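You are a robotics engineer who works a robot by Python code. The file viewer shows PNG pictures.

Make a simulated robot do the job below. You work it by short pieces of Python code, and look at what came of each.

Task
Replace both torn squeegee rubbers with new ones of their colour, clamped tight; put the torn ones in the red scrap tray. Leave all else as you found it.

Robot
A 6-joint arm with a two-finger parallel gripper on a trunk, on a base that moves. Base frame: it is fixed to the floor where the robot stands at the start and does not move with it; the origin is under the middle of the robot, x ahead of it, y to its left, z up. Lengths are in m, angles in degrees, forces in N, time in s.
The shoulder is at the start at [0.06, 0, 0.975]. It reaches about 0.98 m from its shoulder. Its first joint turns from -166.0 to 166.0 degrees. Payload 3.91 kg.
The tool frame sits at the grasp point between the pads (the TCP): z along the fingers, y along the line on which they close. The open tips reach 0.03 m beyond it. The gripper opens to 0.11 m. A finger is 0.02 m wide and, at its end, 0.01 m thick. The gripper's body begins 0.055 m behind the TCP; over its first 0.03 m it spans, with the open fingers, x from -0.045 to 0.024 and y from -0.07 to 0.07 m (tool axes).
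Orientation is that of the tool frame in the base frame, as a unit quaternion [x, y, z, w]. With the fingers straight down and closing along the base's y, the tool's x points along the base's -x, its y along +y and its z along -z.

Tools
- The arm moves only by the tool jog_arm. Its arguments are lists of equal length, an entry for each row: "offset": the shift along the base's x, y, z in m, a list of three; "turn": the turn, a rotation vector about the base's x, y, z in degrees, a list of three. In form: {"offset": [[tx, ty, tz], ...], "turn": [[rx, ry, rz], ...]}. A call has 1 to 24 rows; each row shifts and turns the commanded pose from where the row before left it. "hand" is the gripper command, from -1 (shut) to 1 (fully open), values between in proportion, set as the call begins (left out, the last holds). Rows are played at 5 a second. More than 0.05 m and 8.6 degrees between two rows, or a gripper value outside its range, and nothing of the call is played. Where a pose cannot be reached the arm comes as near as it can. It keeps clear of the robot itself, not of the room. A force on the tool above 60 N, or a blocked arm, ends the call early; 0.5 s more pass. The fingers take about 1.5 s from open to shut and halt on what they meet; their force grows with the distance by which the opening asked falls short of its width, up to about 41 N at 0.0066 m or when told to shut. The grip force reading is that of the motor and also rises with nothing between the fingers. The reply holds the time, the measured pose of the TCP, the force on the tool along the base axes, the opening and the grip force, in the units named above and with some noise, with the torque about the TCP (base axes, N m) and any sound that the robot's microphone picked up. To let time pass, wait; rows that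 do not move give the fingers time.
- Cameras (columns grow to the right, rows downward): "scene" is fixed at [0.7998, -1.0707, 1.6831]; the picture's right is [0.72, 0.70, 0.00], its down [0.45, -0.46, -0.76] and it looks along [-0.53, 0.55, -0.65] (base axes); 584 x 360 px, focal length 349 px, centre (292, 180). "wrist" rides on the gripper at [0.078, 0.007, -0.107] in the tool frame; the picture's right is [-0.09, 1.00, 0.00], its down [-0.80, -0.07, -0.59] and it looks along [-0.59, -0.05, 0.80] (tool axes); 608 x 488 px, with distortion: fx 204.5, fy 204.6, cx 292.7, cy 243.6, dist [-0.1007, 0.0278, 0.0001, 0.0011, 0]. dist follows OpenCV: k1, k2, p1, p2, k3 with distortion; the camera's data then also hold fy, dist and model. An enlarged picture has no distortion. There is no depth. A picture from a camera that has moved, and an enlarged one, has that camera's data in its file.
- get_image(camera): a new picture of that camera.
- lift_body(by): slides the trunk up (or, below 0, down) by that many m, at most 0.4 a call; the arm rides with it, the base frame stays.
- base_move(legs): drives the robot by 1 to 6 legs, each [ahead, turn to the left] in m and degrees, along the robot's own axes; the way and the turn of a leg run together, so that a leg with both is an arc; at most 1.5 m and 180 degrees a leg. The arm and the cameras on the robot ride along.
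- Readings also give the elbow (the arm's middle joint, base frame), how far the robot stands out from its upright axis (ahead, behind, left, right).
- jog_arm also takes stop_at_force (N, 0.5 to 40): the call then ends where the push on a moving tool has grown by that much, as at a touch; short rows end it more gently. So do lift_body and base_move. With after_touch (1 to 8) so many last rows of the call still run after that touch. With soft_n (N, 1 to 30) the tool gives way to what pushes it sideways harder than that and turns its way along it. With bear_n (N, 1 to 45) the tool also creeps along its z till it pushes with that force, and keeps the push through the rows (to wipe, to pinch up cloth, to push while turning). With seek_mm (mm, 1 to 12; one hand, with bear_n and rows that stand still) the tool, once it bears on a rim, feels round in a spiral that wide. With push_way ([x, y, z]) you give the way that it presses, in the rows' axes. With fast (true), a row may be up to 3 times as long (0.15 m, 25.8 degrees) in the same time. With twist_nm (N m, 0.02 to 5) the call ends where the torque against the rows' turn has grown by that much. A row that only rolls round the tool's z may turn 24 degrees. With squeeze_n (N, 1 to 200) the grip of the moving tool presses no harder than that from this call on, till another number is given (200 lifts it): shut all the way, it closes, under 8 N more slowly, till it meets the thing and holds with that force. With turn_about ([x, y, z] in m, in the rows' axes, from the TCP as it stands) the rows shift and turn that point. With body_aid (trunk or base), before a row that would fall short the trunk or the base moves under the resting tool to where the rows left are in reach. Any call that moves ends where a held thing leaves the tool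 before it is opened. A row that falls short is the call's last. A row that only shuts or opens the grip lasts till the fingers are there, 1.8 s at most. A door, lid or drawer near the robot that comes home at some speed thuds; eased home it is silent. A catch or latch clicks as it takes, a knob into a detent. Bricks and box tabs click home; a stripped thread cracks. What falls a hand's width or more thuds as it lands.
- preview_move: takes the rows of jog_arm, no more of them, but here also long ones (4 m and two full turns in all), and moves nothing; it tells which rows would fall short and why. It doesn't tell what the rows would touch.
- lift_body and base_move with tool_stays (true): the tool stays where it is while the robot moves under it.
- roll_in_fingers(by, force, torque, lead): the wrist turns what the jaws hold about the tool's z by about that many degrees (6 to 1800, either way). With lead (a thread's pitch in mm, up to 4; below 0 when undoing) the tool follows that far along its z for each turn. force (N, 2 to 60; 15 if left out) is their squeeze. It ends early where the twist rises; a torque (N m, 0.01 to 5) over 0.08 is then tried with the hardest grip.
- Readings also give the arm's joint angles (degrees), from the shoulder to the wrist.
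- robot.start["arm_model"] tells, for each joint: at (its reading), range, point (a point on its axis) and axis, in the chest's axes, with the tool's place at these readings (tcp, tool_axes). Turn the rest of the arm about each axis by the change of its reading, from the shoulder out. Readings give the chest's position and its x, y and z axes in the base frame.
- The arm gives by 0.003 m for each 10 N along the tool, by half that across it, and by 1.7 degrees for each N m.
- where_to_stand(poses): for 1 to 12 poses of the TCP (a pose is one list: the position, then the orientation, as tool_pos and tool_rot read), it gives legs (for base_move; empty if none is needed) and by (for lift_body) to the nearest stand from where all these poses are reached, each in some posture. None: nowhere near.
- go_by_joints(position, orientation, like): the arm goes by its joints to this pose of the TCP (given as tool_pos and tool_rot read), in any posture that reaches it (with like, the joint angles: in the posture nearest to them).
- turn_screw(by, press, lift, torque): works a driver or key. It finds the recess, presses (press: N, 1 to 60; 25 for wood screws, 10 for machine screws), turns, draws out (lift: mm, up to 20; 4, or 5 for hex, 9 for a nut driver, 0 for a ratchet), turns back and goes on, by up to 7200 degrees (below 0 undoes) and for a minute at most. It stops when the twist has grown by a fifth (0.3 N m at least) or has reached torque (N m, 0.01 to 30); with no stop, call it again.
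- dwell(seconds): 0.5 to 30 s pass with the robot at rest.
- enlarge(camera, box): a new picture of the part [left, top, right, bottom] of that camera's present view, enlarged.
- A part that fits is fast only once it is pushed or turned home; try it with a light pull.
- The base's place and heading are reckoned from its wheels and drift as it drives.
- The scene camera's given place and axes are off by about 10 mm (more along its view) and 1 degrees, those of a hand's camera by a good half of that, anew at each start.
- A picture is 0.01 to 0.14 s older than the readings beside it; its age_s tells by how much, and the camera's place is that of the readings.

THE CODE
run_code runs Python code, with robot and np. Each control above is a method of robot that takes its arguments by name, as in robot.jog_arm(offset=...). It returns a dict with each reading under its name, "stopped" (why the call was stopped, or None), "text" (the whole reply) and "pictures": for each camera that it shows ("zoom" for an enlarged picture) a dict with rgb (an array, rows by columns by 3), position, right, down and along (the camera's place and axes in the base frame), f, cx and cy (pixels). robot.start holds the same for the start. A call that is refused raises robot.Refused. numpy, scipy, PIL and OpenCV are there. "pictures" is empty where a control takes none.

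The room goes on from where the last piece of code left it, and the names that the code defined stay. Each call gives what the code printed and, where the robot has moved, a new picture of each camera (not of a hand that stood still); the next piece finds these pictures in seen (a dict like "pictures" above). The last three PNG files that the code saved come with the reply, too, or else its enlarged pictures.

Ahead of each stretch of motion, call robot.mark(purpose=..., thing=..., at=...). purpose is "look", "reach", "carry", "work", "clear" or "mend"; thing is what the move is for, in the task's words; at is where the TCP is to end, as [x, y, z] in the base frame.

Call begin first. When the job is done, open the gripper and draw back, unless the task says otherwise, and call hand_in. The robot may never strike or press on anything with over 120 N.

Request:
begin()

```text
The code runs in /workdir/runs/start0.
time_s: 0.0
tool_pos: [0.3519, -0.1885, 0.9754]
tool_rot: [0.001, 1.0, 0.001, 0.0]
contact_force: [-0.1, -0.4, -0.7]
moment: [0.03, 0.03, -0.01]
grip_width: 0.11
gripper_force: 0.0
joint angles: [32.9, -1.0, 0.0, 128.4, 0.0, 52.6, -32.9]
elbow: [0.0858, -0.0204, 1.376]
trunk travel left (down, up): [-0.4, 0.21]
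robot x, y, heading: [-0.0011, -0.0014, 0.2]
stands out: [0.41, 0.26, 0.263, 0.263]
chest position: [0.0007, 0.0008, 0.9762]
chest axes: [[1.0, 0.0001, 0.0], [-0.0001, 1.0, 0.0], [0.0, 0.0, 1.0]]
at 0 s; pictures: scene, wrist
```

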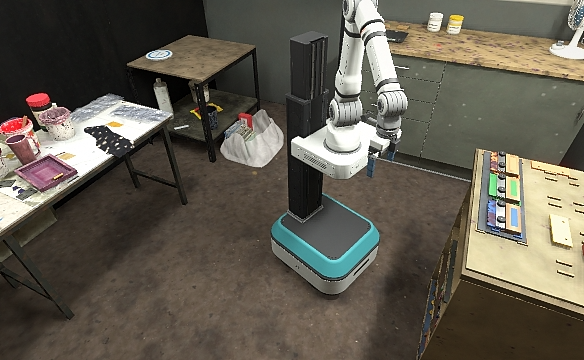

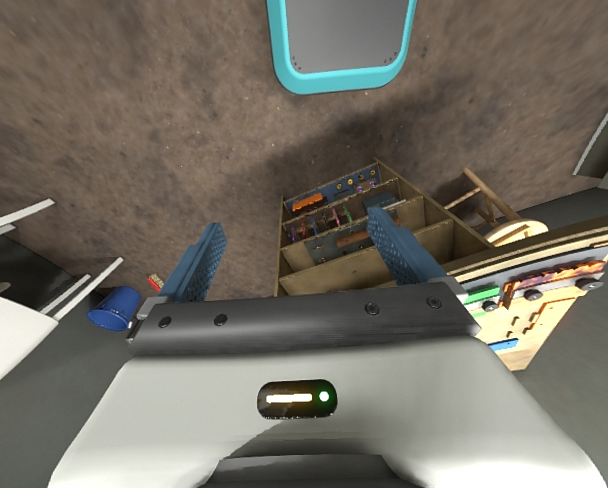

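```python
print(robot.start.keys())
print(robot.start["arm_model"])
for k,v in robot.start["pictures"].items():
    print(k,{a:b for a,b in v.items() if a!='rgb'})
from PIL import Image
r=robot.enlarge(camera="scene", box=[455,130,584,290])
print(r['text'])
z=r['pictures']['zoom']; print({a:b for a,b in z.items() if a!='rgb'}, z['rgb'].shape)
Image.fromarray(z['rgb']).save('z1.png')
r=robot.enlarge(camera="scene", box=[470,140,545,255])
Image.fromarray(r['pictures']['zoom']['rgb']).save('z2.png')
r=robot.enlarge(camera="wrist", box=[440,220,608,400])
Image.fromarray(r['pictures']['zoom']['rgb']).save('z3.png')
```

```text
dict_keys(['stopped', 'text', 'time_s', 'tool_pos', 'tool_rot', 'contact_force', 'moment', 'grip_width', 'gripper_force', 'joint angles', 'elbow', 'trunk travel left (down, up)', 'robot x, y, heading', 'stands out', 'chest position', 'chest axes', 'pictures', 'arm_model'])
{'at': [32.91, -1.02, 0.0, 128.43, 0.0, 52.59, -32.92], 'range': [[-164.0, 164.0], [-84.0, 118.0], [0.0, 0.0], [2.0, 147.0], [-164.0, 164.0], [-115.0, 115.0], [-172.0, 172.0]], 'point': [[0.06, 0.0, -0.1598], [0.06, 0.0, 0.0002], [0.0582, 0.0012, 0.1201], [0.0857, -0.0167, 0.4008], [0.1839, -0.0802, 0.3589], [0.3517, -0.1888, 0.206], [0.3517, -0.1888, 0.136]], 'axis': [[0.0, 0.0, -1.0], [0.5434, 0.8395, 0.0], [0.0, 0.0, 0.0], [0.5434, 0.8395, 0.0], [0.6669, -0.4316, -0.6075], [0.5433, 0.8395, 0.0], [0.0, 0.0, -1.0]], 'slides': [False, False, False, False, False, False, False], 'tcp': [0.3517, -0.1888, 0.001], 'tool_axes': [[-1.0, -0.0001, 0.0], [-0.0001, 1.0, 0.0], [0.0, 0.0, -1.0]]}
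scene {'position': array([ 0.7998, -1.0707,  1.6831]), 'right': array([0.7174, 0.6966, 0.    ]), 'down': array([ 0.4497, -0.4631, -0.7637]), 'along': array([-0.532 ,  0.5479, -0.6455]), 'f': 349.2, 'cx': 292.0, 'cy': 180.0, 'age_s': 0.051}
wrist {'position': array([ 0.2742, -0.1828,  1.0823]), 'right': array([ 0.0883,  0.9961, -0.    ]), 'down': array([ 0.8014, -0.071 ,  0.5938]), 'along': array([ 0.5915, -0.0525, -0.8045]), 'f': 204.5, 'cx': 292.7, 'cy': 243.6, 'fy': 204.6, 'dist': array([-1.007e-01,  2.780e-02,  1.000e-04,  1.100e-03,  0.000e+00]), 'model': 'radial', 'age_s': 0.04}
2.25 times; it has an f, cx and cy of its own
{'position': array([ 0.7998, -1.0707,  1.6831]), 'right': array([0.7174, 0.6966, 0.    ]), 'down': array([ 0.4497, -0.4631, -0.7637]), 'along': array([-0.532 ,  0.5479, -0.6455]), 'f': 785.7, 'cx': -73.0, 'cy': 112.5, 'age_s': 0.051} (360, 584, 3)
at 0 s; pictures: z1.png, z2.png, z3.png
```

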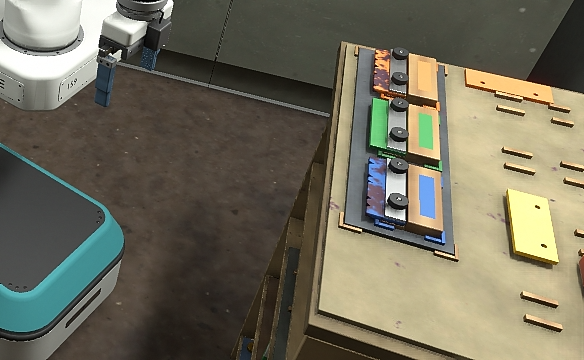

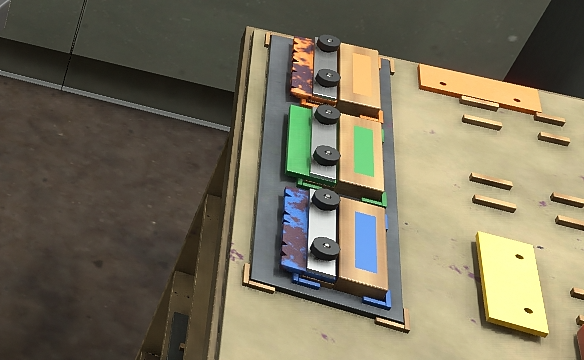

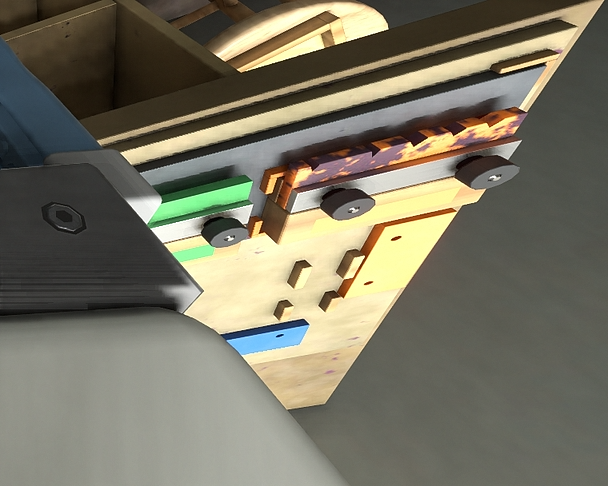

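```python
def zoom(cam, box, name):
    r=robot.enlarge(camera=cam, box=list(map(int,box)))
    z=r['pictures']['zoom']
    Image.fromarray(z['rgb']).save(name)
    return z
z1=zoom('scene',[475,190,545,250],'z1.png')
z2=zoom('scene',[475,140,545,200],'z2.png')
z3=zoom('scene',[500,140,584,280],'z3.png')
```

```text
at 0 s; pictures: z1.png, z2.png, z3.png
```

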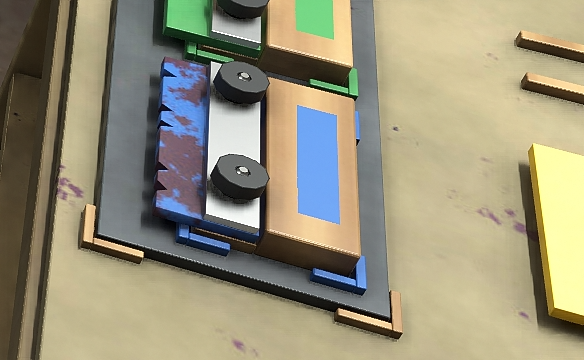

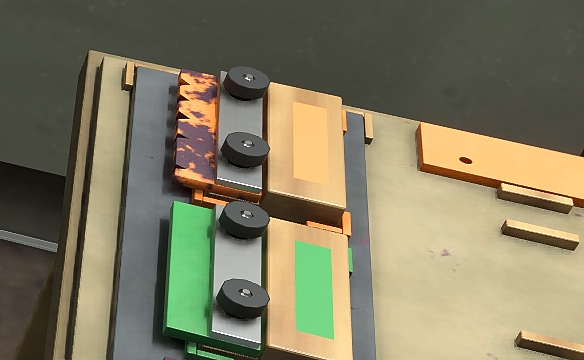

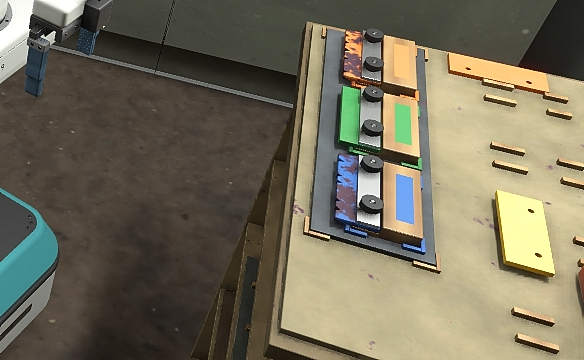

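```python
import cv2
from scipy.spatial.transform import Rotation as R
np.set_printoptions(precision=4, suppress=True)
def ray(p,u,v):
    if 'dist' in p and p.get('dist') is not None:
        K=np.array([[p['f'],0,p['cx']],[0,p.get('fy',p['f']),p['cy']],[0,0,1]])
        xy=cv2.undistortPointsIter(np.array([[[u,v]]],float),K,np.array(p['dist']),None,None,(3,100,1e-9))[0,0]
    else:
        xy=np.array([(u-p['cx'])/p['f'],(v-p['cy'])/p['f']])
    d=p['right']*xy[0]+p['down']*xy[1]+p['along']
    return np.array(p['position']),d/np.linalg.norm(d)
def tri(rays):
    A=np.zeros((3,3));b=np.zeros(3)
    for o,d in rays:
        M=np.eye(3)-np.outer(d,d);A+=M;b+=M@o
    x=np.linalg.solve(A,b)
    return x,[float(np.linalg.norm(np.cross(x-o,d))) for o,d in rays]
def onz(p,u,v,z):
    o,d=ray(p,u,v);return o+d*(z-o[2])/d[2]
def proj(p,X):
    X=np.array(X,float)-p['position']
    c=np.array([X@p['right'],X@p['down'],X@p['along']])
    x,y=c[0]/c[2],c[1]/c[2]
    if 'dist' in p and p.get('dist') is not None:
        k1,k2,p1,p2,k3=p['dist'];r2=x*x+y*y;s=1+k1*r2+k2*r2*r2+k3*r2**3
        x,y=x*s+2*p1*x*y+p2*(r2+2*x*x),y*s+p1*(r2+2*y*y)+2*p2*x*y
    return np.array([p['cx']+p['f']*x,p['cy']+p.get('fy',p['f'])*y])
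w=zoom('wrist',[440,220,608,400],'z3.png')
print({a:b for a,b in w.items() if a!='rgb'})
for a,b in [((247,77),(492,173)),((245,146),(351,208)),((246,215),(229,237))]:
    print(tri([ray(z2,*a),ray(w,*b)]))
```

```text
{'position': array([ 0.2742, -0.1828,  1.0823]), 'right': array([ 0.0883,  0.9961, -0.    ]), 'down': array([ 0.8014, -0.071 ,  0.5938]), 'along': array([ 0.5915, -0.0525, -0.8045]), 'f': 506.6, 'cx': -304.2, 'cy': 63.8, 'age_s': 0.04}
(array([0.6068, 0.3719, 0.8362]), [0.004090872008540127, 0.004090872008540282])
(array([0.6343, 0.2877, 0.8394]), [0.0027546725062650933, 0.0027546725062653934])
(array([0.6611, 0.2109, 0.8417]), [0.0026584933279254776, 0.0026584933279253315])
at 0 s; pictures: z3.png
```

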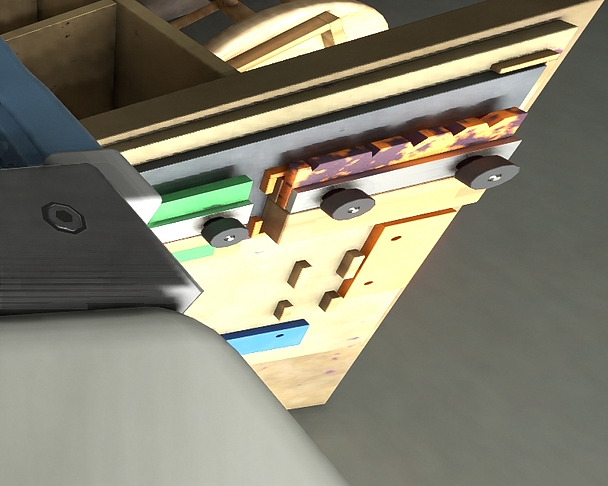

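```python
S=robot.get_image(camera='scene')['pictures']['scene']
for n,p,uv,z in [('o far',z2,(247,77),.84),('o near',z2,(245,146),.84),('g far',z2,(246,215),.84),('g near',z2,(244,293),.84),('b far',z1,(244,76),.84),('b near',z1,(243,171),.84),
   ('bench corner far',z3,(306,23),.79),('bench corner near',z3,(266,339),.79),('yellow',z3,(524,232),.80),('orange new',z3,(500,72),.80),('red tray',z3,(580,280),.8)]:
    print(n,onz(p,*uv,z))
def topview(p,z,x0,x1,y0,y1,s=1500):
    # image: right = -y, up = +x
    W=int((y1-y0)*s);H=int((x1-x0)*s)
    ys=y1-(np.arange(W)+.5)/s; xs=x1-(np.arange(H)+.5)/s
    X,Y=np.meshgrid(xs,ys,indexing='ij')
    P=np.stack([X,Y,np.full_like(X,z)],-1)-p['position']
    cz=P@p['along'];x=P@p['right']/cz;y=P@p['down']/cz
    if p.get('dist') is not None:
        k1,k2,p1,p2,k3=p['dist'];r2=x*x+y*y;sc=1+k1*r2+k2*r2*r2
        x,y=x*sc+2*p1*x*y+p2*(r2+2*x*x),y*sc+p1*(r2+2*y*y)+2*p2*x*y
    u=(p['cx']+p['f']*x).astype(np.float32);v=(p['cy']+p.get('fy',p['f'])*y).astype(np.float32)
    u[cz<0]=-1
    return cv2.remap(p['rgb'],u,v,cv2.INTER_CUBIC)
Image.fromarray(topview(z3,0.8,0.3,1.2,-0.3,0.7,800)).save('t.png')
```

```text
o far [0.6063 0.3734 0.84  ]
o near [0.6337 0.292  0.84  ]
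g far [0.6604 0.2184 0.84  ]
g near [0.6867 0.1405 0.84  ]
b far [0.7132 0.0656 0.84  ]
b near [ 0.7405 -0.013   0.84  ]
bench corner far [0.4995 0.4075 0.79  ]
bench corner near [ 0.7281 -0.2666  0.79  ]
yellow [0.8987 0.1187 0.8   ]
orange new [0.7788 0.4712 0.8   ]
red tray [0.9699 0.0784 0.8   ]
at 0 s; pictures: t.png
```

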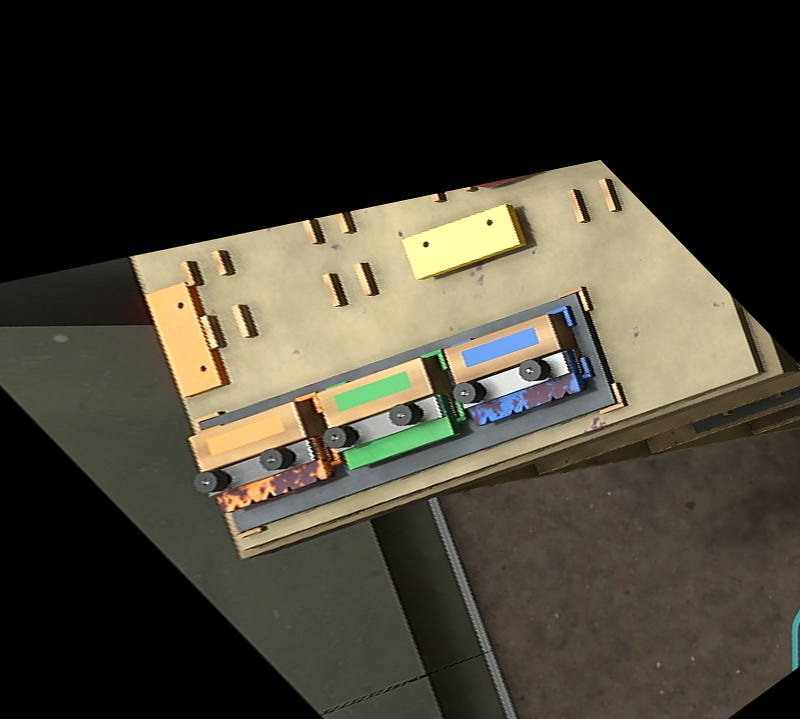

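```python
th=np.radians(18.7)
U=np.array([np.cos(th),np.sin(th),0]);V=np.array([-np.sin(th),np.cos(th),0]);Z=np.array([0,0,1.])
def uv(p): return np.array([p@U,p@V,p[2]])
for n,px in [('blue new hole',(280,336)),('orange h1',(396,238)),('orange h2',(369,283)),('back corner',(326,404)),('front corner',(600,5))]:
    p=onz(w,*px,0.80);print(n,p,uv(p))
def quat(yaw,tilt=0):
    # fingers down, closing along base y rotated by yaw
    return (R.from_euler('z',yaw,degrees=True)*R.from_quat([0,1,0,0])).as_quat()
poses=[list(u*U+v*V+z*Z)+list(quat(18.7)) for u,v,z in [(0.69,0.16,0.84),(0.69,-0.25,0.84),(1.05,-0.3,0.85),(1.05,0.1,0.8)]]
print(robot.where_to_stand(poses=poses)['text'])
```

```text
blue new hole [0.9278 0.4325 0.8   ] [1.0175 0.1122 0.8   ]
orange h1 [0.7393 0.4285 0.8   ] [0.8377 0.1688 0.8   ]
orange h2 [0.8184 0.4567 0.8   ] [0.9216 0.1702 0.8   ]
back corner [1.1366 0.6096 0.8   ] [1.2721 0.213  0.8   ]
front corner [0.4863 0.3775 0.8   ] [0.5816 0.2017 0.8   ]
legs: None
by: None
at 0 s; pictures: scene, wrist
```

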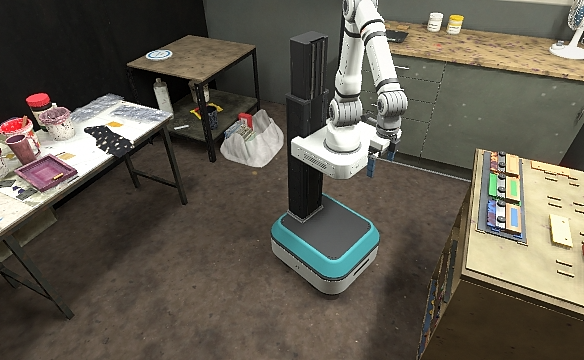

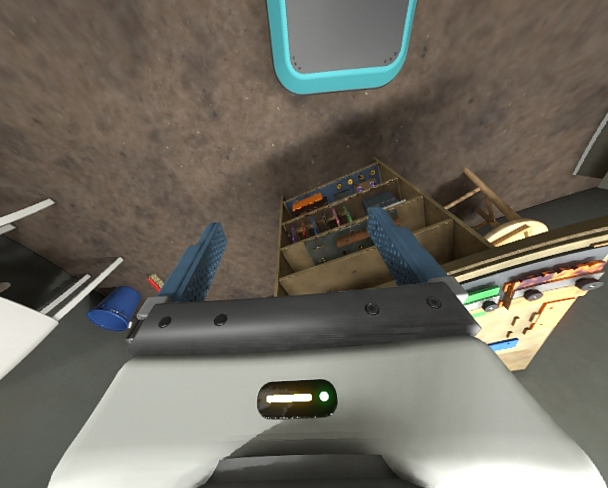

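```python
for p in poses:
    r=robot.where_to_stand(poses=[p]); print(np.round(uv(np.array(p[:3])),2), r['text'].replace('\n',' | '))
r=robot.where_to_stand(poses=poses[:2]); print(r['text'])
for u in [0.6,0.7,0.75,0.8,0.85,0.9]:
    r=robot.preview_move(offset=[[u-0.352,0.1885,-0.15]],turn=[[0,0,0]]); print(u,r['text'])
```

```text
[0.69 0.16 0.84] legs: [[0.075, 0.0]] | by: 0.0
[ 0.69 -0.25  0.84] legs: [[0.075, 0.0]] | by: 0.0
[ 1.05 -0.3   0.85] legs: [[0.0, -32.5], [0.9779, 0.0], [0.0, 47.5]] | by: 0.0
[1.05 0.1  0.8 ] legs: [[0.0, 51.3], [0.4802, 0.0], [0.0, -66.3]] | by: 0.1
legs: [[0.075, 0.0]]
by: 0.0
0.6 every row is in reach
0.7 every row is in reach
0.75 every row is in reach
0.8 every row is in reach
0.85 would fall short: row 1 (row 1: the arm is stretched; short by 0.021 m and 0.0 degrees; no clear posture reaches the last pose from here; it does with the base 0.1 m ahead and 0.0 to the left; it does with the tool turned by [0.0, -30.0, 0.0] degrees about the base axes; with body_aid the robot looks for a place from which the rows are in reach)
0.9 would fall short: row 1 (row 1: the arm is stretched; short by 0.077 m and 0.0 degrees; no clear posture reaches the last pose from here; it does with the base 0.2 m ahead and 0.0 to the left; with body_aid the robot looks for a place from which the rows are in reach)
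at 0 s; pictures: scene, wrist
```

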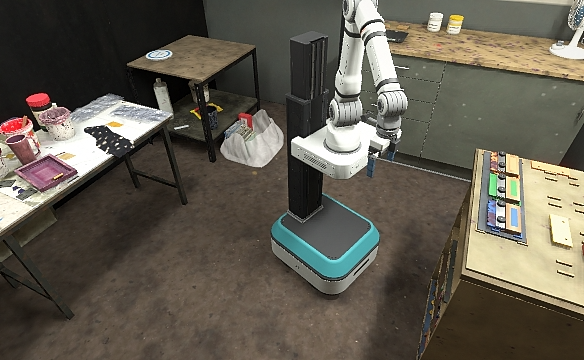

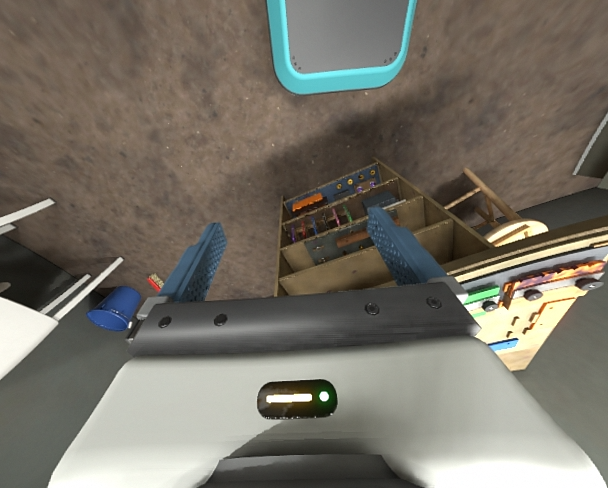

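```python
robot.mark(purpose="reach", thing="the squeegees on the bench", at=list(0.62*U-0.235*V+0.975*Z))
r=robot.base_move(legs=[[0.272,18.5]])
print(r['text'])
```

```text
time_s: 2.3
tool_pos: [0.662, -0.0254, 0.9766]
tool_rot: [-0.167, 0.986, 0.001, 0.001]
contact_force: [0.3, 0.0, 0.3]
moment: [-0.01, -0.01, -0.01]
grip_width: 0.11
gripper_force: 0.1
joint angles: [32.9, -1.0, 0.0, 128.4, 0.0, 52.6, -32.9]
elbow: [0.3524, 0.0468, 1.3754]
trunk travel left (down, up): [-0.4, 0.21]
robot x, y, heading: [0.2685, 0.0391, 19.3]
stands out: [0.41, 0.26, 0.263, 0.263]
chest position: [0.268, 0.0376, 0.9746]
chest axes: [[0.944, 0.33, 0.0001], [-0.33, 0.944, 0.0], [-0.0001, 0.0, 1.0]]
at 2 s; pictures: scene, wrist
```

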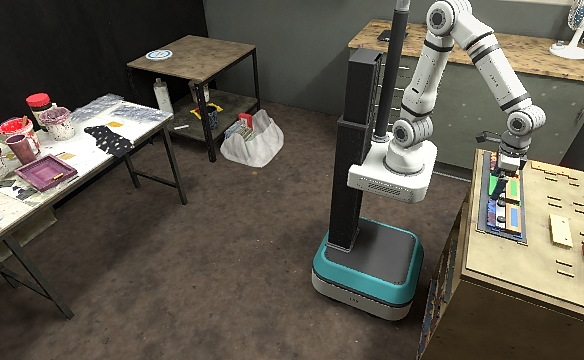

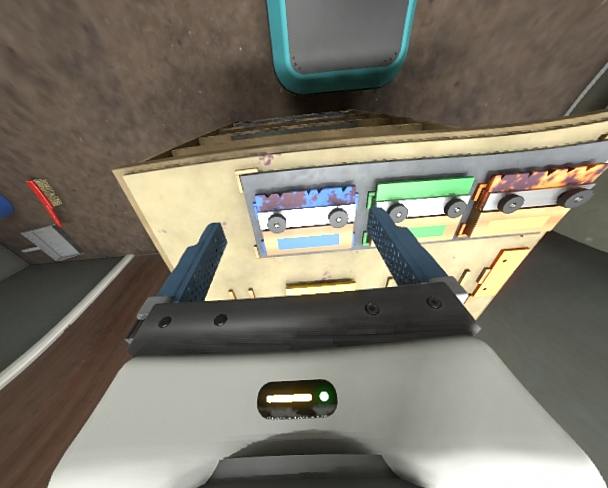

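```python
W1=seen['wrist']
a1=zoom('wrist',[240,160,380,272],'z1.png')
a2=zoom('wrist',[460,140,608,260],'z2.png')
a3=zoom('wrist',[360,150,490,255],'z3.png')
```

```text
at 2 s; pictures: z1.png, z2.png, z3.png
```

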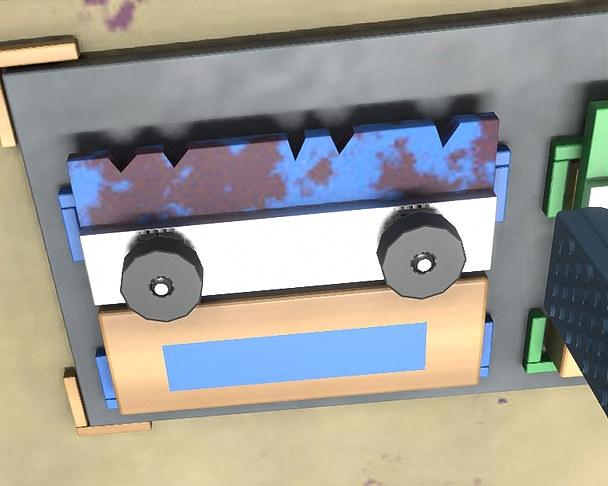

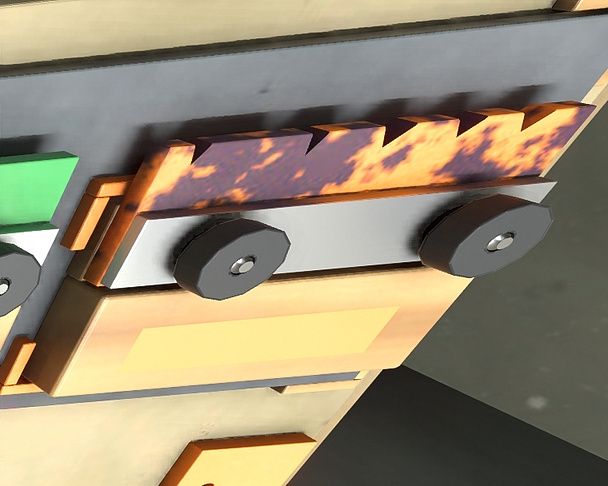

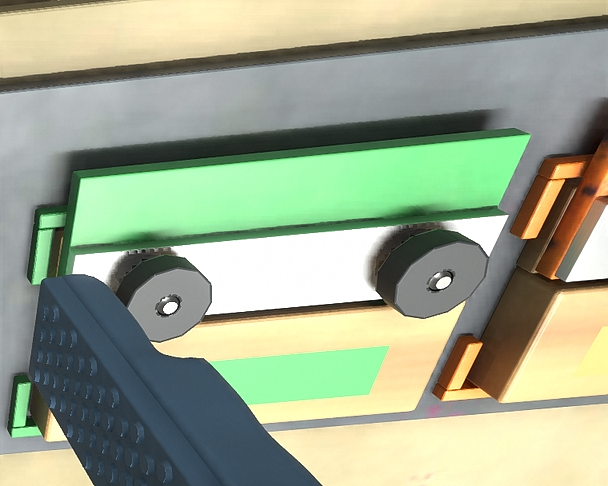

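```python
b1=zoom('wrist',[252,195,302,240],'z1.png')
b2=zoom('wrist',[430,185,480,228],'z2.png')
b3=zoom('wrist',[470,175,540,232],'z3.png')
```

```text
at 2 s; pictures: z1.png, z2.png, z3.png
```

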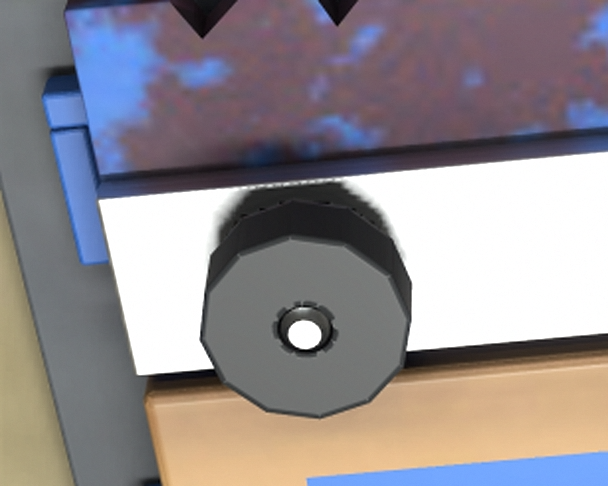

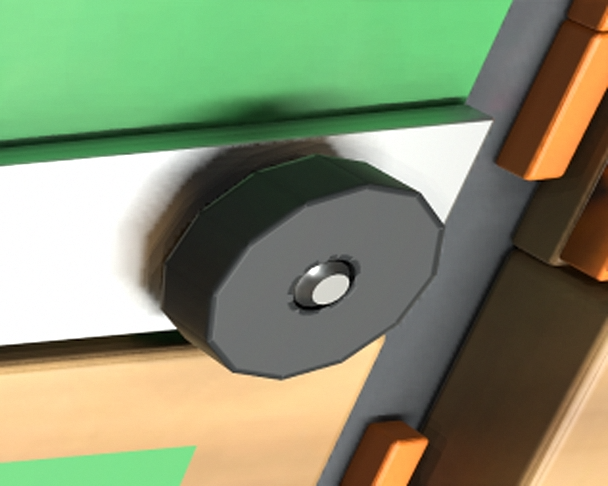

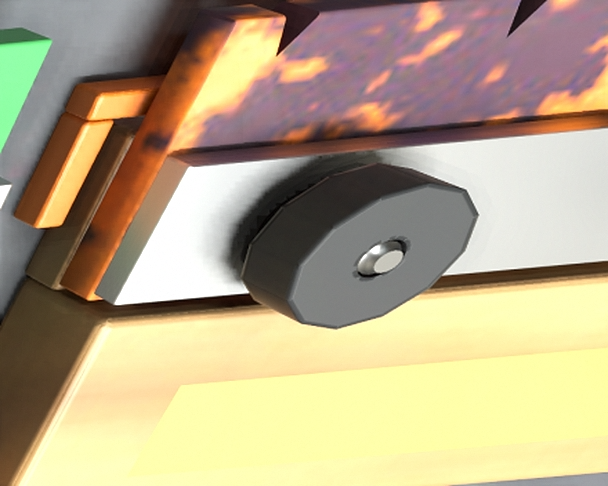

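```python
r=robot.get_image(camera='wrist'); print(r.keys()); print(r['text'])
ps=[robot.get_image(camera='wrist')['pictures']['wrist'] for i in range(6)]
for p in ps: print(p['position'],p['right'],p['down'],p['along'])
f1=zoom('wrist',[180,210,250,266],'z1.png')
f2=zoom('wrist',[355,195,425,251],'z2.png')
```

```text
dict_keys(['stopped', 'text', 'taken', 'pictures'])
taken
[ 0.587  -0.0441  1.0819] [-0.2467  0.9691  0.0015] [0.7812 0.1979 0.5921] [ 0.5736  0.1472 -0.8058]
[ 0.587  -0.0441  1.0819] [-0.2467  0.9691  0.0015] [0.7812 0.1979 0.5921] [ 0.5736  0.1472 -0.8058]
[ 0.587  -0.0441  1.0819] [-0.2467  0.9691  0.0015] [0.7812 0.1979 0.5921] [ 0.5736  0.1472 -0.8058]
[ 0.587  -0.0441  1.0819] [-0.2467  0.9691  0.0015] [0.7812 0.1979 0.5921] [ 0.5736  0.1472 -0.8058]
[ 0.587  -0.0441  1.0819] [-0.2467  0.9691  0.0015] [0.7812 0.1979 0.5921] [ 0.5736  0.1472 -0.8058]
[ 0.587  -0.0441  1.0819] [-0.2467  0.9691  0.0015] [0.7812 0.1979 0.5921] [ 0.5736  0.1472 -0.8058]
at 2 s; pictures: z1.png, z2.png
```

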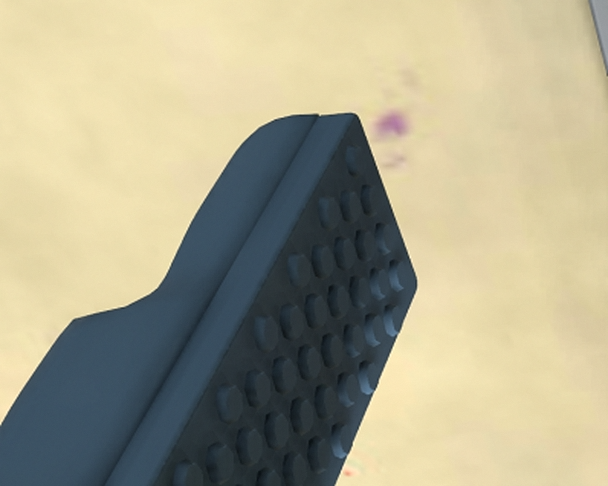

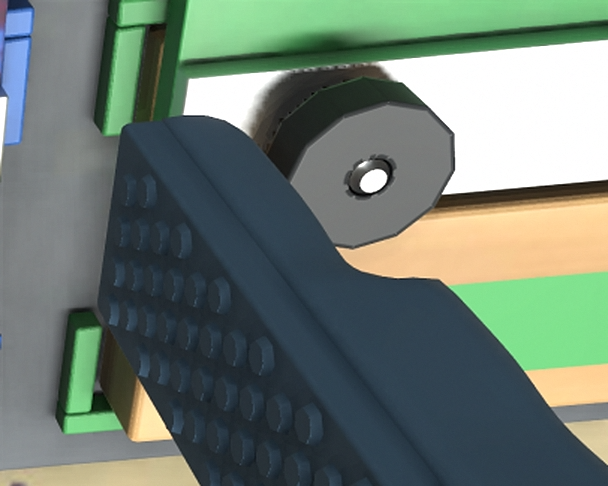

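```python
last={'tool_pos':[0.662,-0.0254,0.9766],'tool_rot':[-0.167,0.986,0.001,0.001]}
Rt=R.from_quat(last['tool_rot']).as_matrix(); pt=np.array(last['tool_pos'])
print(Rt.T@(W1['position']-pt), Rt.T@W1['right'],Rt.T@W1['down'],Rt.T@W1['along'])
for p,sy in [(f1,-1),(f2,1)]:
    for sx in (1,-1):
        print(sy,sx,proj(p,pt+Rt@np.array([0.01*sx,0.055*sy,0.03])))
for n,p,px in [('L near',f1,(356,113)),('L far',f1,(418,284)),('R near',f2,(122,126)),('R far',f2,(97,305))]:
    o,d=ray(p,*px);o=Rt.T@(o-pt);d=Rt.T@d
    print(n,o+d*(0.03-o[2])/d[2])
# nuts triangulated with scene
for n,a,b in [('b near',(z1,243,171),(a1,161,289)),('b far',(z1,244,76),(a1,424,265)),('g near',(z2,244,293),(a3,170,306)),('g far',(z2,246,215),(a3,443,282)),('o near',(z2,245,146),(a2,246,267)),('o far',(z2,247,77),(a2,504,242))]:
    x,e=tri([ray(*a),ray(*b)]);print(n,x,uv(x),e)
```

```text
[ 0.0767  0.0072 -0.1055] [-0.0862  0.9963  0.0003] [-0.8042 -0.0694 -0.5904] [-0.5882 -0.0512  0.8071]
-1 1 [337.7721  46.5074]
-1 -1 [400.44   229.8853]
1 1 [95.8586 82.1767]
1 -1 [ 68.9274 275.28  ]
L near [ 0.0031 -0.0554  0.03  ]
L far [-0.0165 -0.0551  0.03  ]
R near [0.0055 0.0579 0.03  ]
R far [-0.0137  0.0581  0.03  ]
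b near [ 0.7369 -0.0265  0.8462] [ 0.6895 -0.2614  0.8462] [0.005500933829927222, 0.005500933829927114]
b far [0.7096 0.054  0.8434] [ 0.6894 -0.1764  0.8434] [0.0060143504678149525, 0.006014350467815136]
g near [0.6826 0.1355 0.8378] [ 0.69   -0.0905  0.8378] [0.0063266823616967265, 0.006326682361696729]
g far [0.6553 0.2271 0.828 ] [0.6935 0.005  0.828 ] [0.0064702886550720195, 0.006470288655072099]
o near [0.6263 0.333  0.8092] [0.7    0.1146 0.8092] [0.00510468535875552, 0.0051046853587557684]
o far [0.5921 0.4742 0.7763] [0.7129 0.2594 0.7763] [0.004137830100676805, 0.004137830100676615]
at 2 s; pictures: none, as the robot has not moved
```

```python
for n,b in [('b near',(a1,161,289)),('b far',(a1,424,265)),('g near',(a3,170,306)),('g far',(a3,443,282)),('o near',(a2,246,267)),('o far',(a2,504,242))]:
    x=onz(*b,0.84);print(n,x,uv(x))
LOG=[]
cmd_p=np.array([0.6612,-0.0255,0.9756]); cmd_R=R.from_quat(quat(19.3))
def rows_for(path,p0,R0,step=0.04,astep=7.5,ease=True):
    # path: list of (pos, Rotation); polyline with rounded corners, eased at both ends
    P=[np.array(p0,float)]+[np.array(p,float) for p,_ in path]
    Rs=[R0]+[r_ for _,r_ in path]
    L=[max(np.linalg.norm(P[i+1]-P[i])/step,np.degrees((Rs[i+1]*Rs[i].inv()).magnitude())/astep,1e-6) for i in range(len(path))]
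    T=np.concatenate([[0],np.cumsum(L)]);tot=T[-1]
    n=max(1,int(np.ceil(tot+(1.0 if ease and tot>1 else 0))))
    wts=np.ones(n)
    if ease and n>=3: wts[0]=wts[-1]=0.5
    s=np.cumsum(wts)/wts.sum()*tot
    off=[];turn=[];pp=P[0];pr=Rs[0]
    for t in s:
        i=min(np.searchsorted(T,t-1e-9)-1,len(path)-1);i=max(i,0)
        f=(t-T[i])/L[i]
        p=P[i]+(P[i+1]-P[i])*f
        r_=R.from_rotvec((Rs[i+1]*Rs[i].inv()).as_rotvec()*f)*Rs[i]
        off.append((p-pp).tolist());turn.append(np.degrees((r_*pr.inv()).as_rotvec()).tolist());pp=p;pr=r_
    return off,turn
def show(r):
    p=np.array(r['tool_pos']);Rm=R.from_quat(r['tool_rot'])
    e=(Rm*R.from_quat([0,1,0,0]).inv()).as_euler('zyx',degrees=True)
    print('t',r['time_s'],'pos',p,'uv',uv(p),'cmd-meas',cmd_p-p,'eul',e.round(1),'F',r['contact_force'],'M',r['moment'],'w',r['grip_width'],'gf',r['gripper_force'],'J',r['joint angles'],'stopped',r['stopped'])
    known=('time_s','tool_pos','tool_rot','contact_force','moment','grip_width','gripper_force','joint angles','elbow','trunk travel','robot x, y','stands out','chest ')
    for l in r['text'].split('\n'):
        if not l.startswith(known): print('   >',l)
def go(path,step=0.04,astep=7.5,hold=0,ease=True,**kw):
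    global cmd_p,cmd_R,last
    off,turn=rows_for(path,cmd_p,cmd_R,step,astep,ease)
    off+=[[0,0,0]]*hold;turn+=[[0,0,0]]*hold
    assert len(off)<=24,len(off)
    r=robot.jog_arm(offset=off,turn=turn,**kw)
    cmd_p=np.array(path[-1][0],float);cmd_R=path[-1][1]
    last=r;LOG.append(r);show(r)
    return r
def Ry(yaw): return R.from_quat(quat(yaw))
def P(u,v,z): return u*U+v*V+z*Z
tgt=P(0.80,-0.17,1.06)
robot.mark(purpose="look", thing="red scrap tray and new rubbers", at=list(tgt))
r=go([(tgt,Ry(19.3))])
```

```text
b near [ 0.7349 -0.0287  0.84  ] [ 0.6869 -0.2628  0.84  ]
b far [0.7053 0.0514 0.84  ] [ 0.6846 -0.1775  0.84  ]
g near [0.6762 0.1284 0.84  ] [ 0.6817 -0.0952  0.84  ]
g far [0.6475 0.2071 0.84  ] [ 0.6797 -0.0115  0.84  ]
o near [0.6196 0.2834 0.84  ] [0.6777 0.0698 0.84  ]
o far [0.5907 0.3599 0.84  ] [0.6749 0.1515 0.84  ]
t 4.2 pos [0.8143 0.0965 1.0586] uv [ 0.8023 -0.1697  1.0586] cmd-meas [-0.002  -0.001   0.0014] eul [19.2  0.1 -0. ] F [0.0, -0.7, -0.2] M [-0.01, 0.03, 0.01] w 0.11 gf 0.0 J [14.5, 13.6, 0.0, 96.4, -0.1, 70.1, -14.5] stopped None
   > joints allow a turn about the tool's z of: [180.0, -150.0]
at 4 s; pictures: scene, wrist
```

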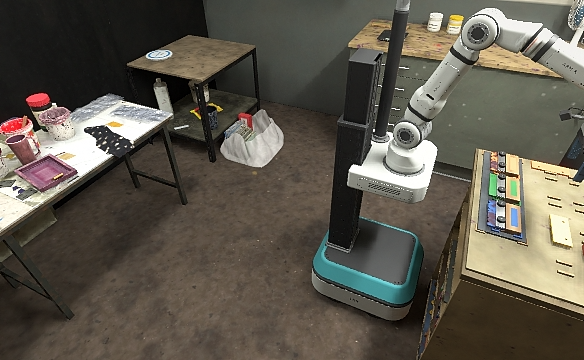

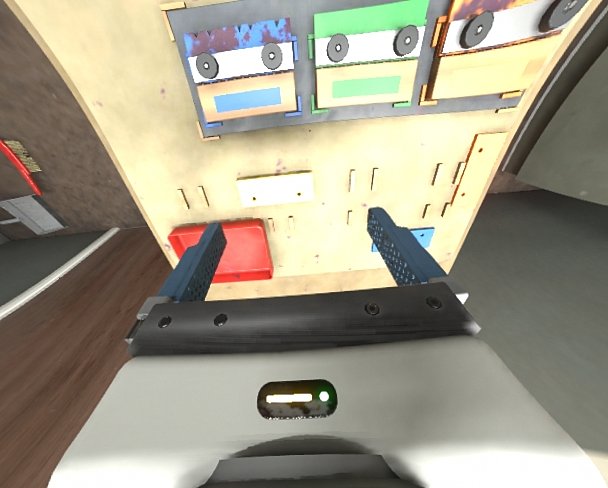

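```python
W2=seen['wrist']
c1=zoom('wrist',[160,0,320,140],'z1.png')
c2=zoom('wrist',[330,115,520,280],'z2.png')
c3=zoom('wrist',[150,150,330,295],'z3.png')
```

```text
at 4 s; pictures: z1.png, z2.png, z3.png
```

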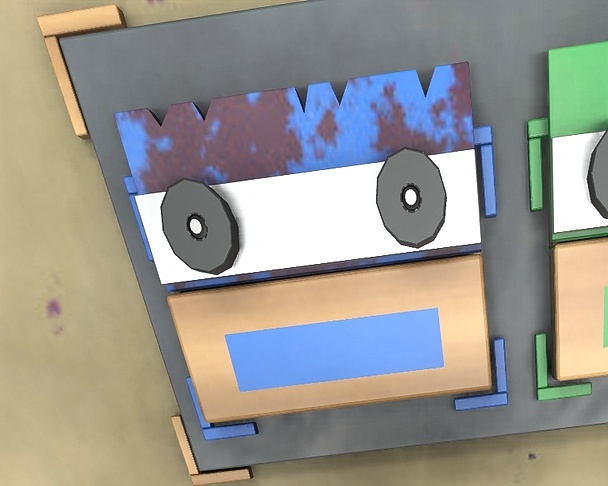

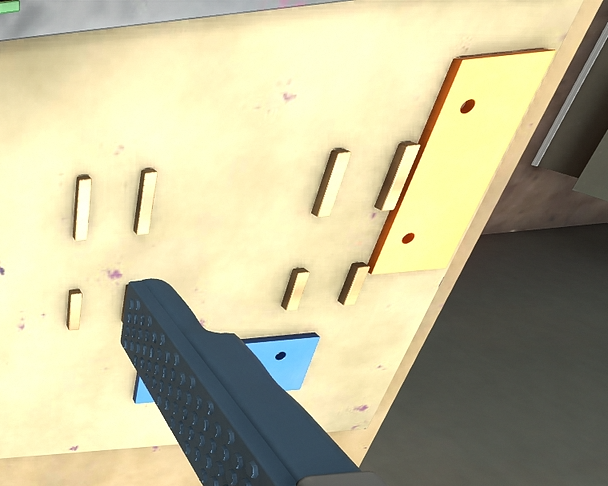

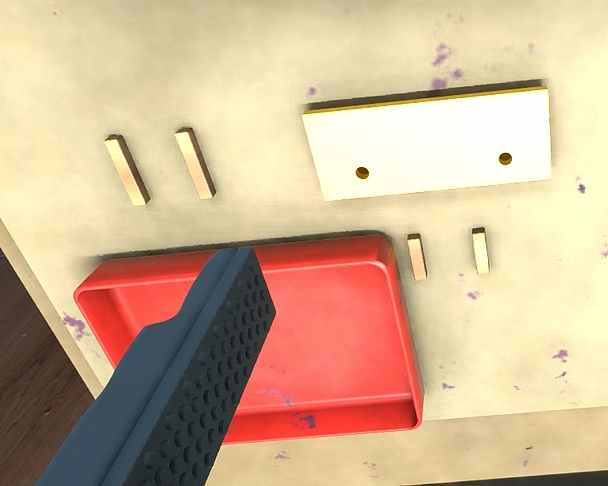

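```python
c4=zoom('wrist',[300,0,450,120],'z4.png')
c5=zoom('wrist',[430,0,608,140],'z5.png')
for n,a,b in [('b near',(a1,161,289),(c1,195,226)),('b far',(a1,424,265),(c1,410,197)),
  ('label c1',(a1,163,346),(c1,225,335)),('label c2',(a1,426,323),(c1,437,308)),('label c3',(a1,169,391),(c1,240,392)),('label c4',(a1,426,370),(c1,443,367)),
  ('rubber c1',(a1,68,161),(c1,115,114)),('rubber c2',(a1,498,120),(c1,469,62)),('bar c1',(a1,79,235),(c1,135,196)),('bar c2',(a1,495,196),(c1,473,149)),('bar c3',(a1,94,305),(c1,162,284)),('bar c4',(a1,491,270),(c1,480,243)),
  ('plate corner',(a1,4,73),(c1,60,38))]:
    x,e=tri([ray(*a),ray(*b)]);print(n,x,uv(x),np.round(e,4))
def topuv(p,z,u0,u1,v0,v1,s=1500):
    # image: right = -v, up = +u
    W_=int((v1-v0)*s);H=int((u1-u0)*s)
    vs=v1-(np.arange(W_)+.5)/s; us=u1-(np.arange(H)+.5)/s
    A,B=np.meshgrid(us,vs,indexing='ij')
    Pw=A[...,None]*U+B[...,None]*V+z*Z-p['position']
    cz=Pw@p['along'];x=Pw@p['right']/cz;y=Pw@p['down']/cz
    if p.get('dist') is not None:
        k1,k2,p1,p2,k3=p['dist'];r2=x*x+y*y;sc=1+k1*r2+k2*r2*r2
        x,y=x*sc+2*p1*x*y+p2*(r2+2*x*x),y*sc+p1*(r2+2*y*y)+2*p2*x*y
    u=(p['cx']+p['f']*x).astype(np.float32);v=(p['cy']+p.get('fy',p['f'])*y).astype(np.float32)
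    u[cz<0]=-1
    return cv2.remap(p['rgb'],u,v,cv2.INTER_CUBIC)
im=topuv(W2,0.80,0.55,1.25,-0.55,0.3,1200).copy()
for u in np.arange(0.6,1.25,0.1):
    y=int((1.25-u)*1200);cv2.line(im,(0,y),(im.shape[1],y),(0,0,255),1);cv2.putText(im,'%.1f'%u,(2,y-2),0,0.5,(0,255,255),1)
for v in np.arange(-0.5,0.3,0.1):
    x=int((0.3-v)*1200);cv2.line(im,(x,0),(x,im.shape[0]),(0,0,255),1);cv2.putText(im,'%.1f'%v,(x+2,12),0,0.5,(0,255,255),1)
Image.fromarray(im).save('t.png')
```

```text
b near [ 0.7271 -0.0316  0.8555] [ 0.6786 -0.263   0.8555] [0.0024 0.0024]
b far [0.6995 0.0439 0.8547] [ 0.6767 -0.1827  0.8547] [0.0022 0.0022]
label c1 [ 0.7584 -0.0253  0.8406] [ 0.7102 -0.2671  0.8406] [0.0024 0.0024]
label c2 [0.7276 0.059  0.8397] [ 0.7081 -0.1774  0.8397] [0.0021 0.0021]
label c3 [ 0.7774 -0.0191  0.84  ] [ 0.7303 -0.2673  0.84  ] [0.0022 0.0022]
label c4 [0.7462 0.066  0.84  ] [ 0.7279 -0.1767  0.84  ] [0.0025 0.0025]
rubber c1 [ 0.7024 -0.0669  0.8346] [ 0.6439 -0.2885  0.8346] [0.0025 0.0025]
rubber c2 [0.6581 0.0551 0.8341] [ 0.641  -0.1588  0.8341] [0.0016 0.0016]
bar c1 [ 0.7236 -0.0594  0.8396] [ 0.6664 -0.2883  0.8396] [0.0022 0.0022]
bar c2 [0.6792 0.0622 0.8388] [ 0.6633 -0.1588  0.8388] [0.002 0.002]
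bar c3 [ 0.7479 -0.0507  0.84  ] [ 0.6922 -0.2878  0.84  ] [0.0021 0.0021]
bar c4 [0.7035 0.0715 0.8394] [ 0.6893 -0.1579  0.8394] [0.0024 0.0024]
plate corner [ 0.6859 -0.0909  0.82  ] [ 0.6205 -0.306   0.82  ] [0.0026 0.0026]
at 4 s; pictures: z4.png, z5.png, t.png
```

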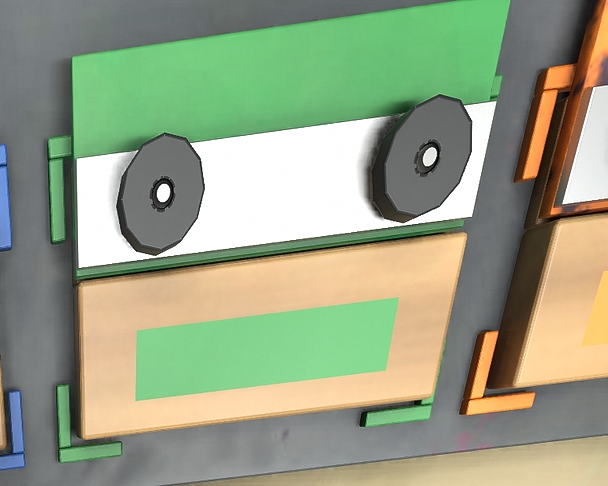

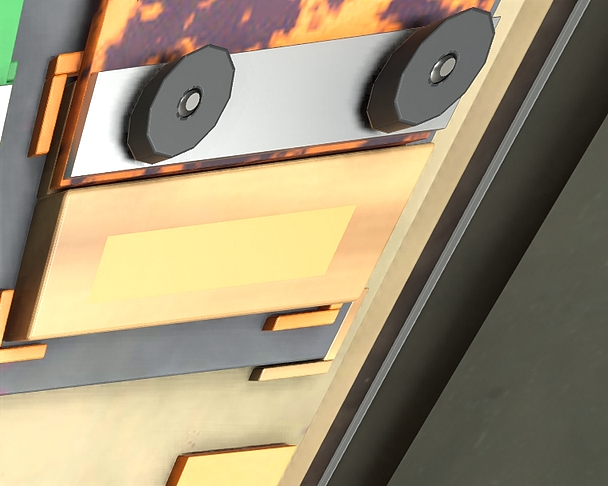

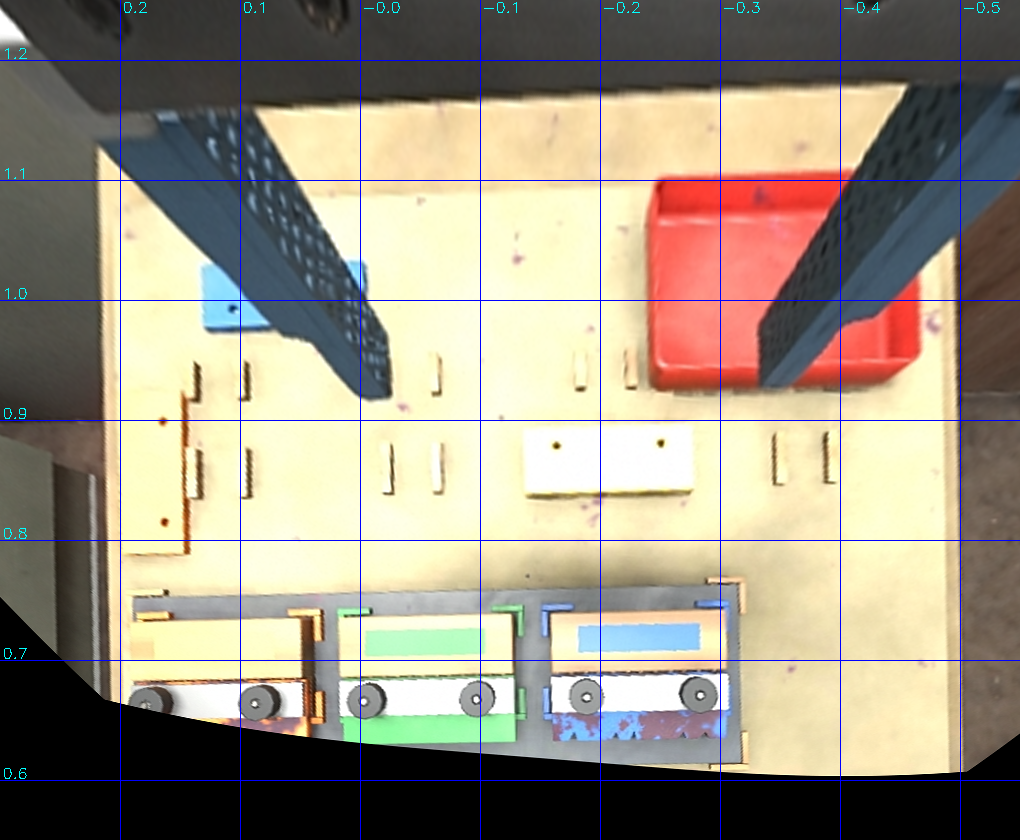

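```python
s1=zoom('scene',[484,214,530,244],'z1.png')
s2=zoom('scene',[486,164,526,190],'z2.png')
c6=zoom('wrist',[415,0,505,110],'z3.png')
```

```text
at 4 s; pictures: z1.png, z2.png, z3.png
```

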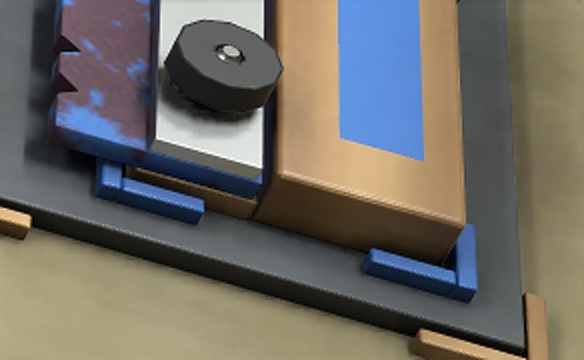

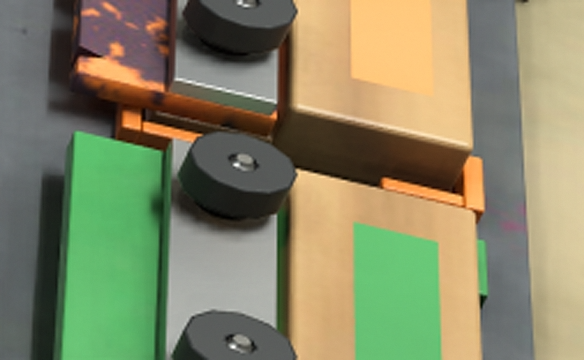

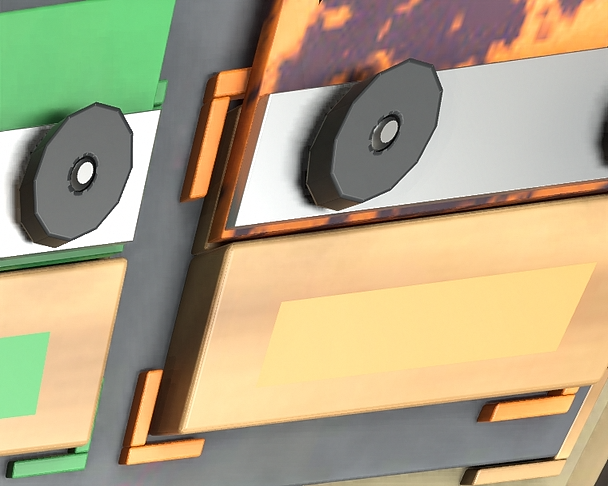

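```python
def sideview(p,v,u0,u1,z0,z1,s=8000,Uv=None,Vv=None):
    Uv=U if Uv is None else Uv;Vv=V if Vv is None else Vv
    W_=int((u1-u0)*s);H=int((z1-z0)*s)
    us=u0+(np.arange(W_)+.5)/s; zs=z1-(np.arange(H)+.5)/s
    B,A=np.meshgrid(zs,us,indexing='ij')
    Pw=A[...,None]*Uv+B[...,None]*Z+v*Vv-p['position']
    cz=Pw@p['along'];x=Pw@p['right']/cz;y=Pw@p['down']/cz
    uu=(p['cx']+p['f']*x).astype(np.float32);vv=(p['cy']+p['f']*y).astype(np.float32)
    im=cv2.remap(p['rgb'],uu,vv,cv2.INTER_CUBIC).copy()
    for z in np.arange(np.ceil(z0*100)/100,z1,0.01):
        y=int((z1-z)*s);cv2.line(im,(0,y),(W_,y),(255,0,0),1);cv2.putText(im,'%.2f'%z,(2,y-2),0,0.5,(0,255,255),1)
    for u in np.arange(np.ceil(u0*100)/100,u1,0.01):
        x=int((u-u0)*s);cv2.line(im,(x,0),(x,H),(255,0,0),1);cv2.putText(im,'%.2f'%u,(x+2,12),0,0.45,(0,255,255),1)
    return im
print(uv(onz(s1,229,52,0.8555)))
vv=uv(onz(s1,229,52,0.8555))[1]-0.025
Image.fromarray(sideview(s1,vv,0.645,0.775,0.80,0.865)).save('z1.png')
x=uv(onz(c6,389,131,0.8555));print(x)
Image.fromarray(sideview(c6,x[1]-0.025,0.63,0.76,0.80,0.865)).save('z2.png')
x=uv(onz(a2,246,267,0.8555));print(x)
Image.fromarray(sideview(a2,x[1]-0.025,0.63,0.76,0.80,0.865)).save('z3.png')
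```

```text
[ 0.6918 -0.2678  0.8555]
[0.6731 0.0506 0.8555]
[0.669  0.0506 0.8555]
at 4 s; pictures: z1.png, z2.png, z3.png
```

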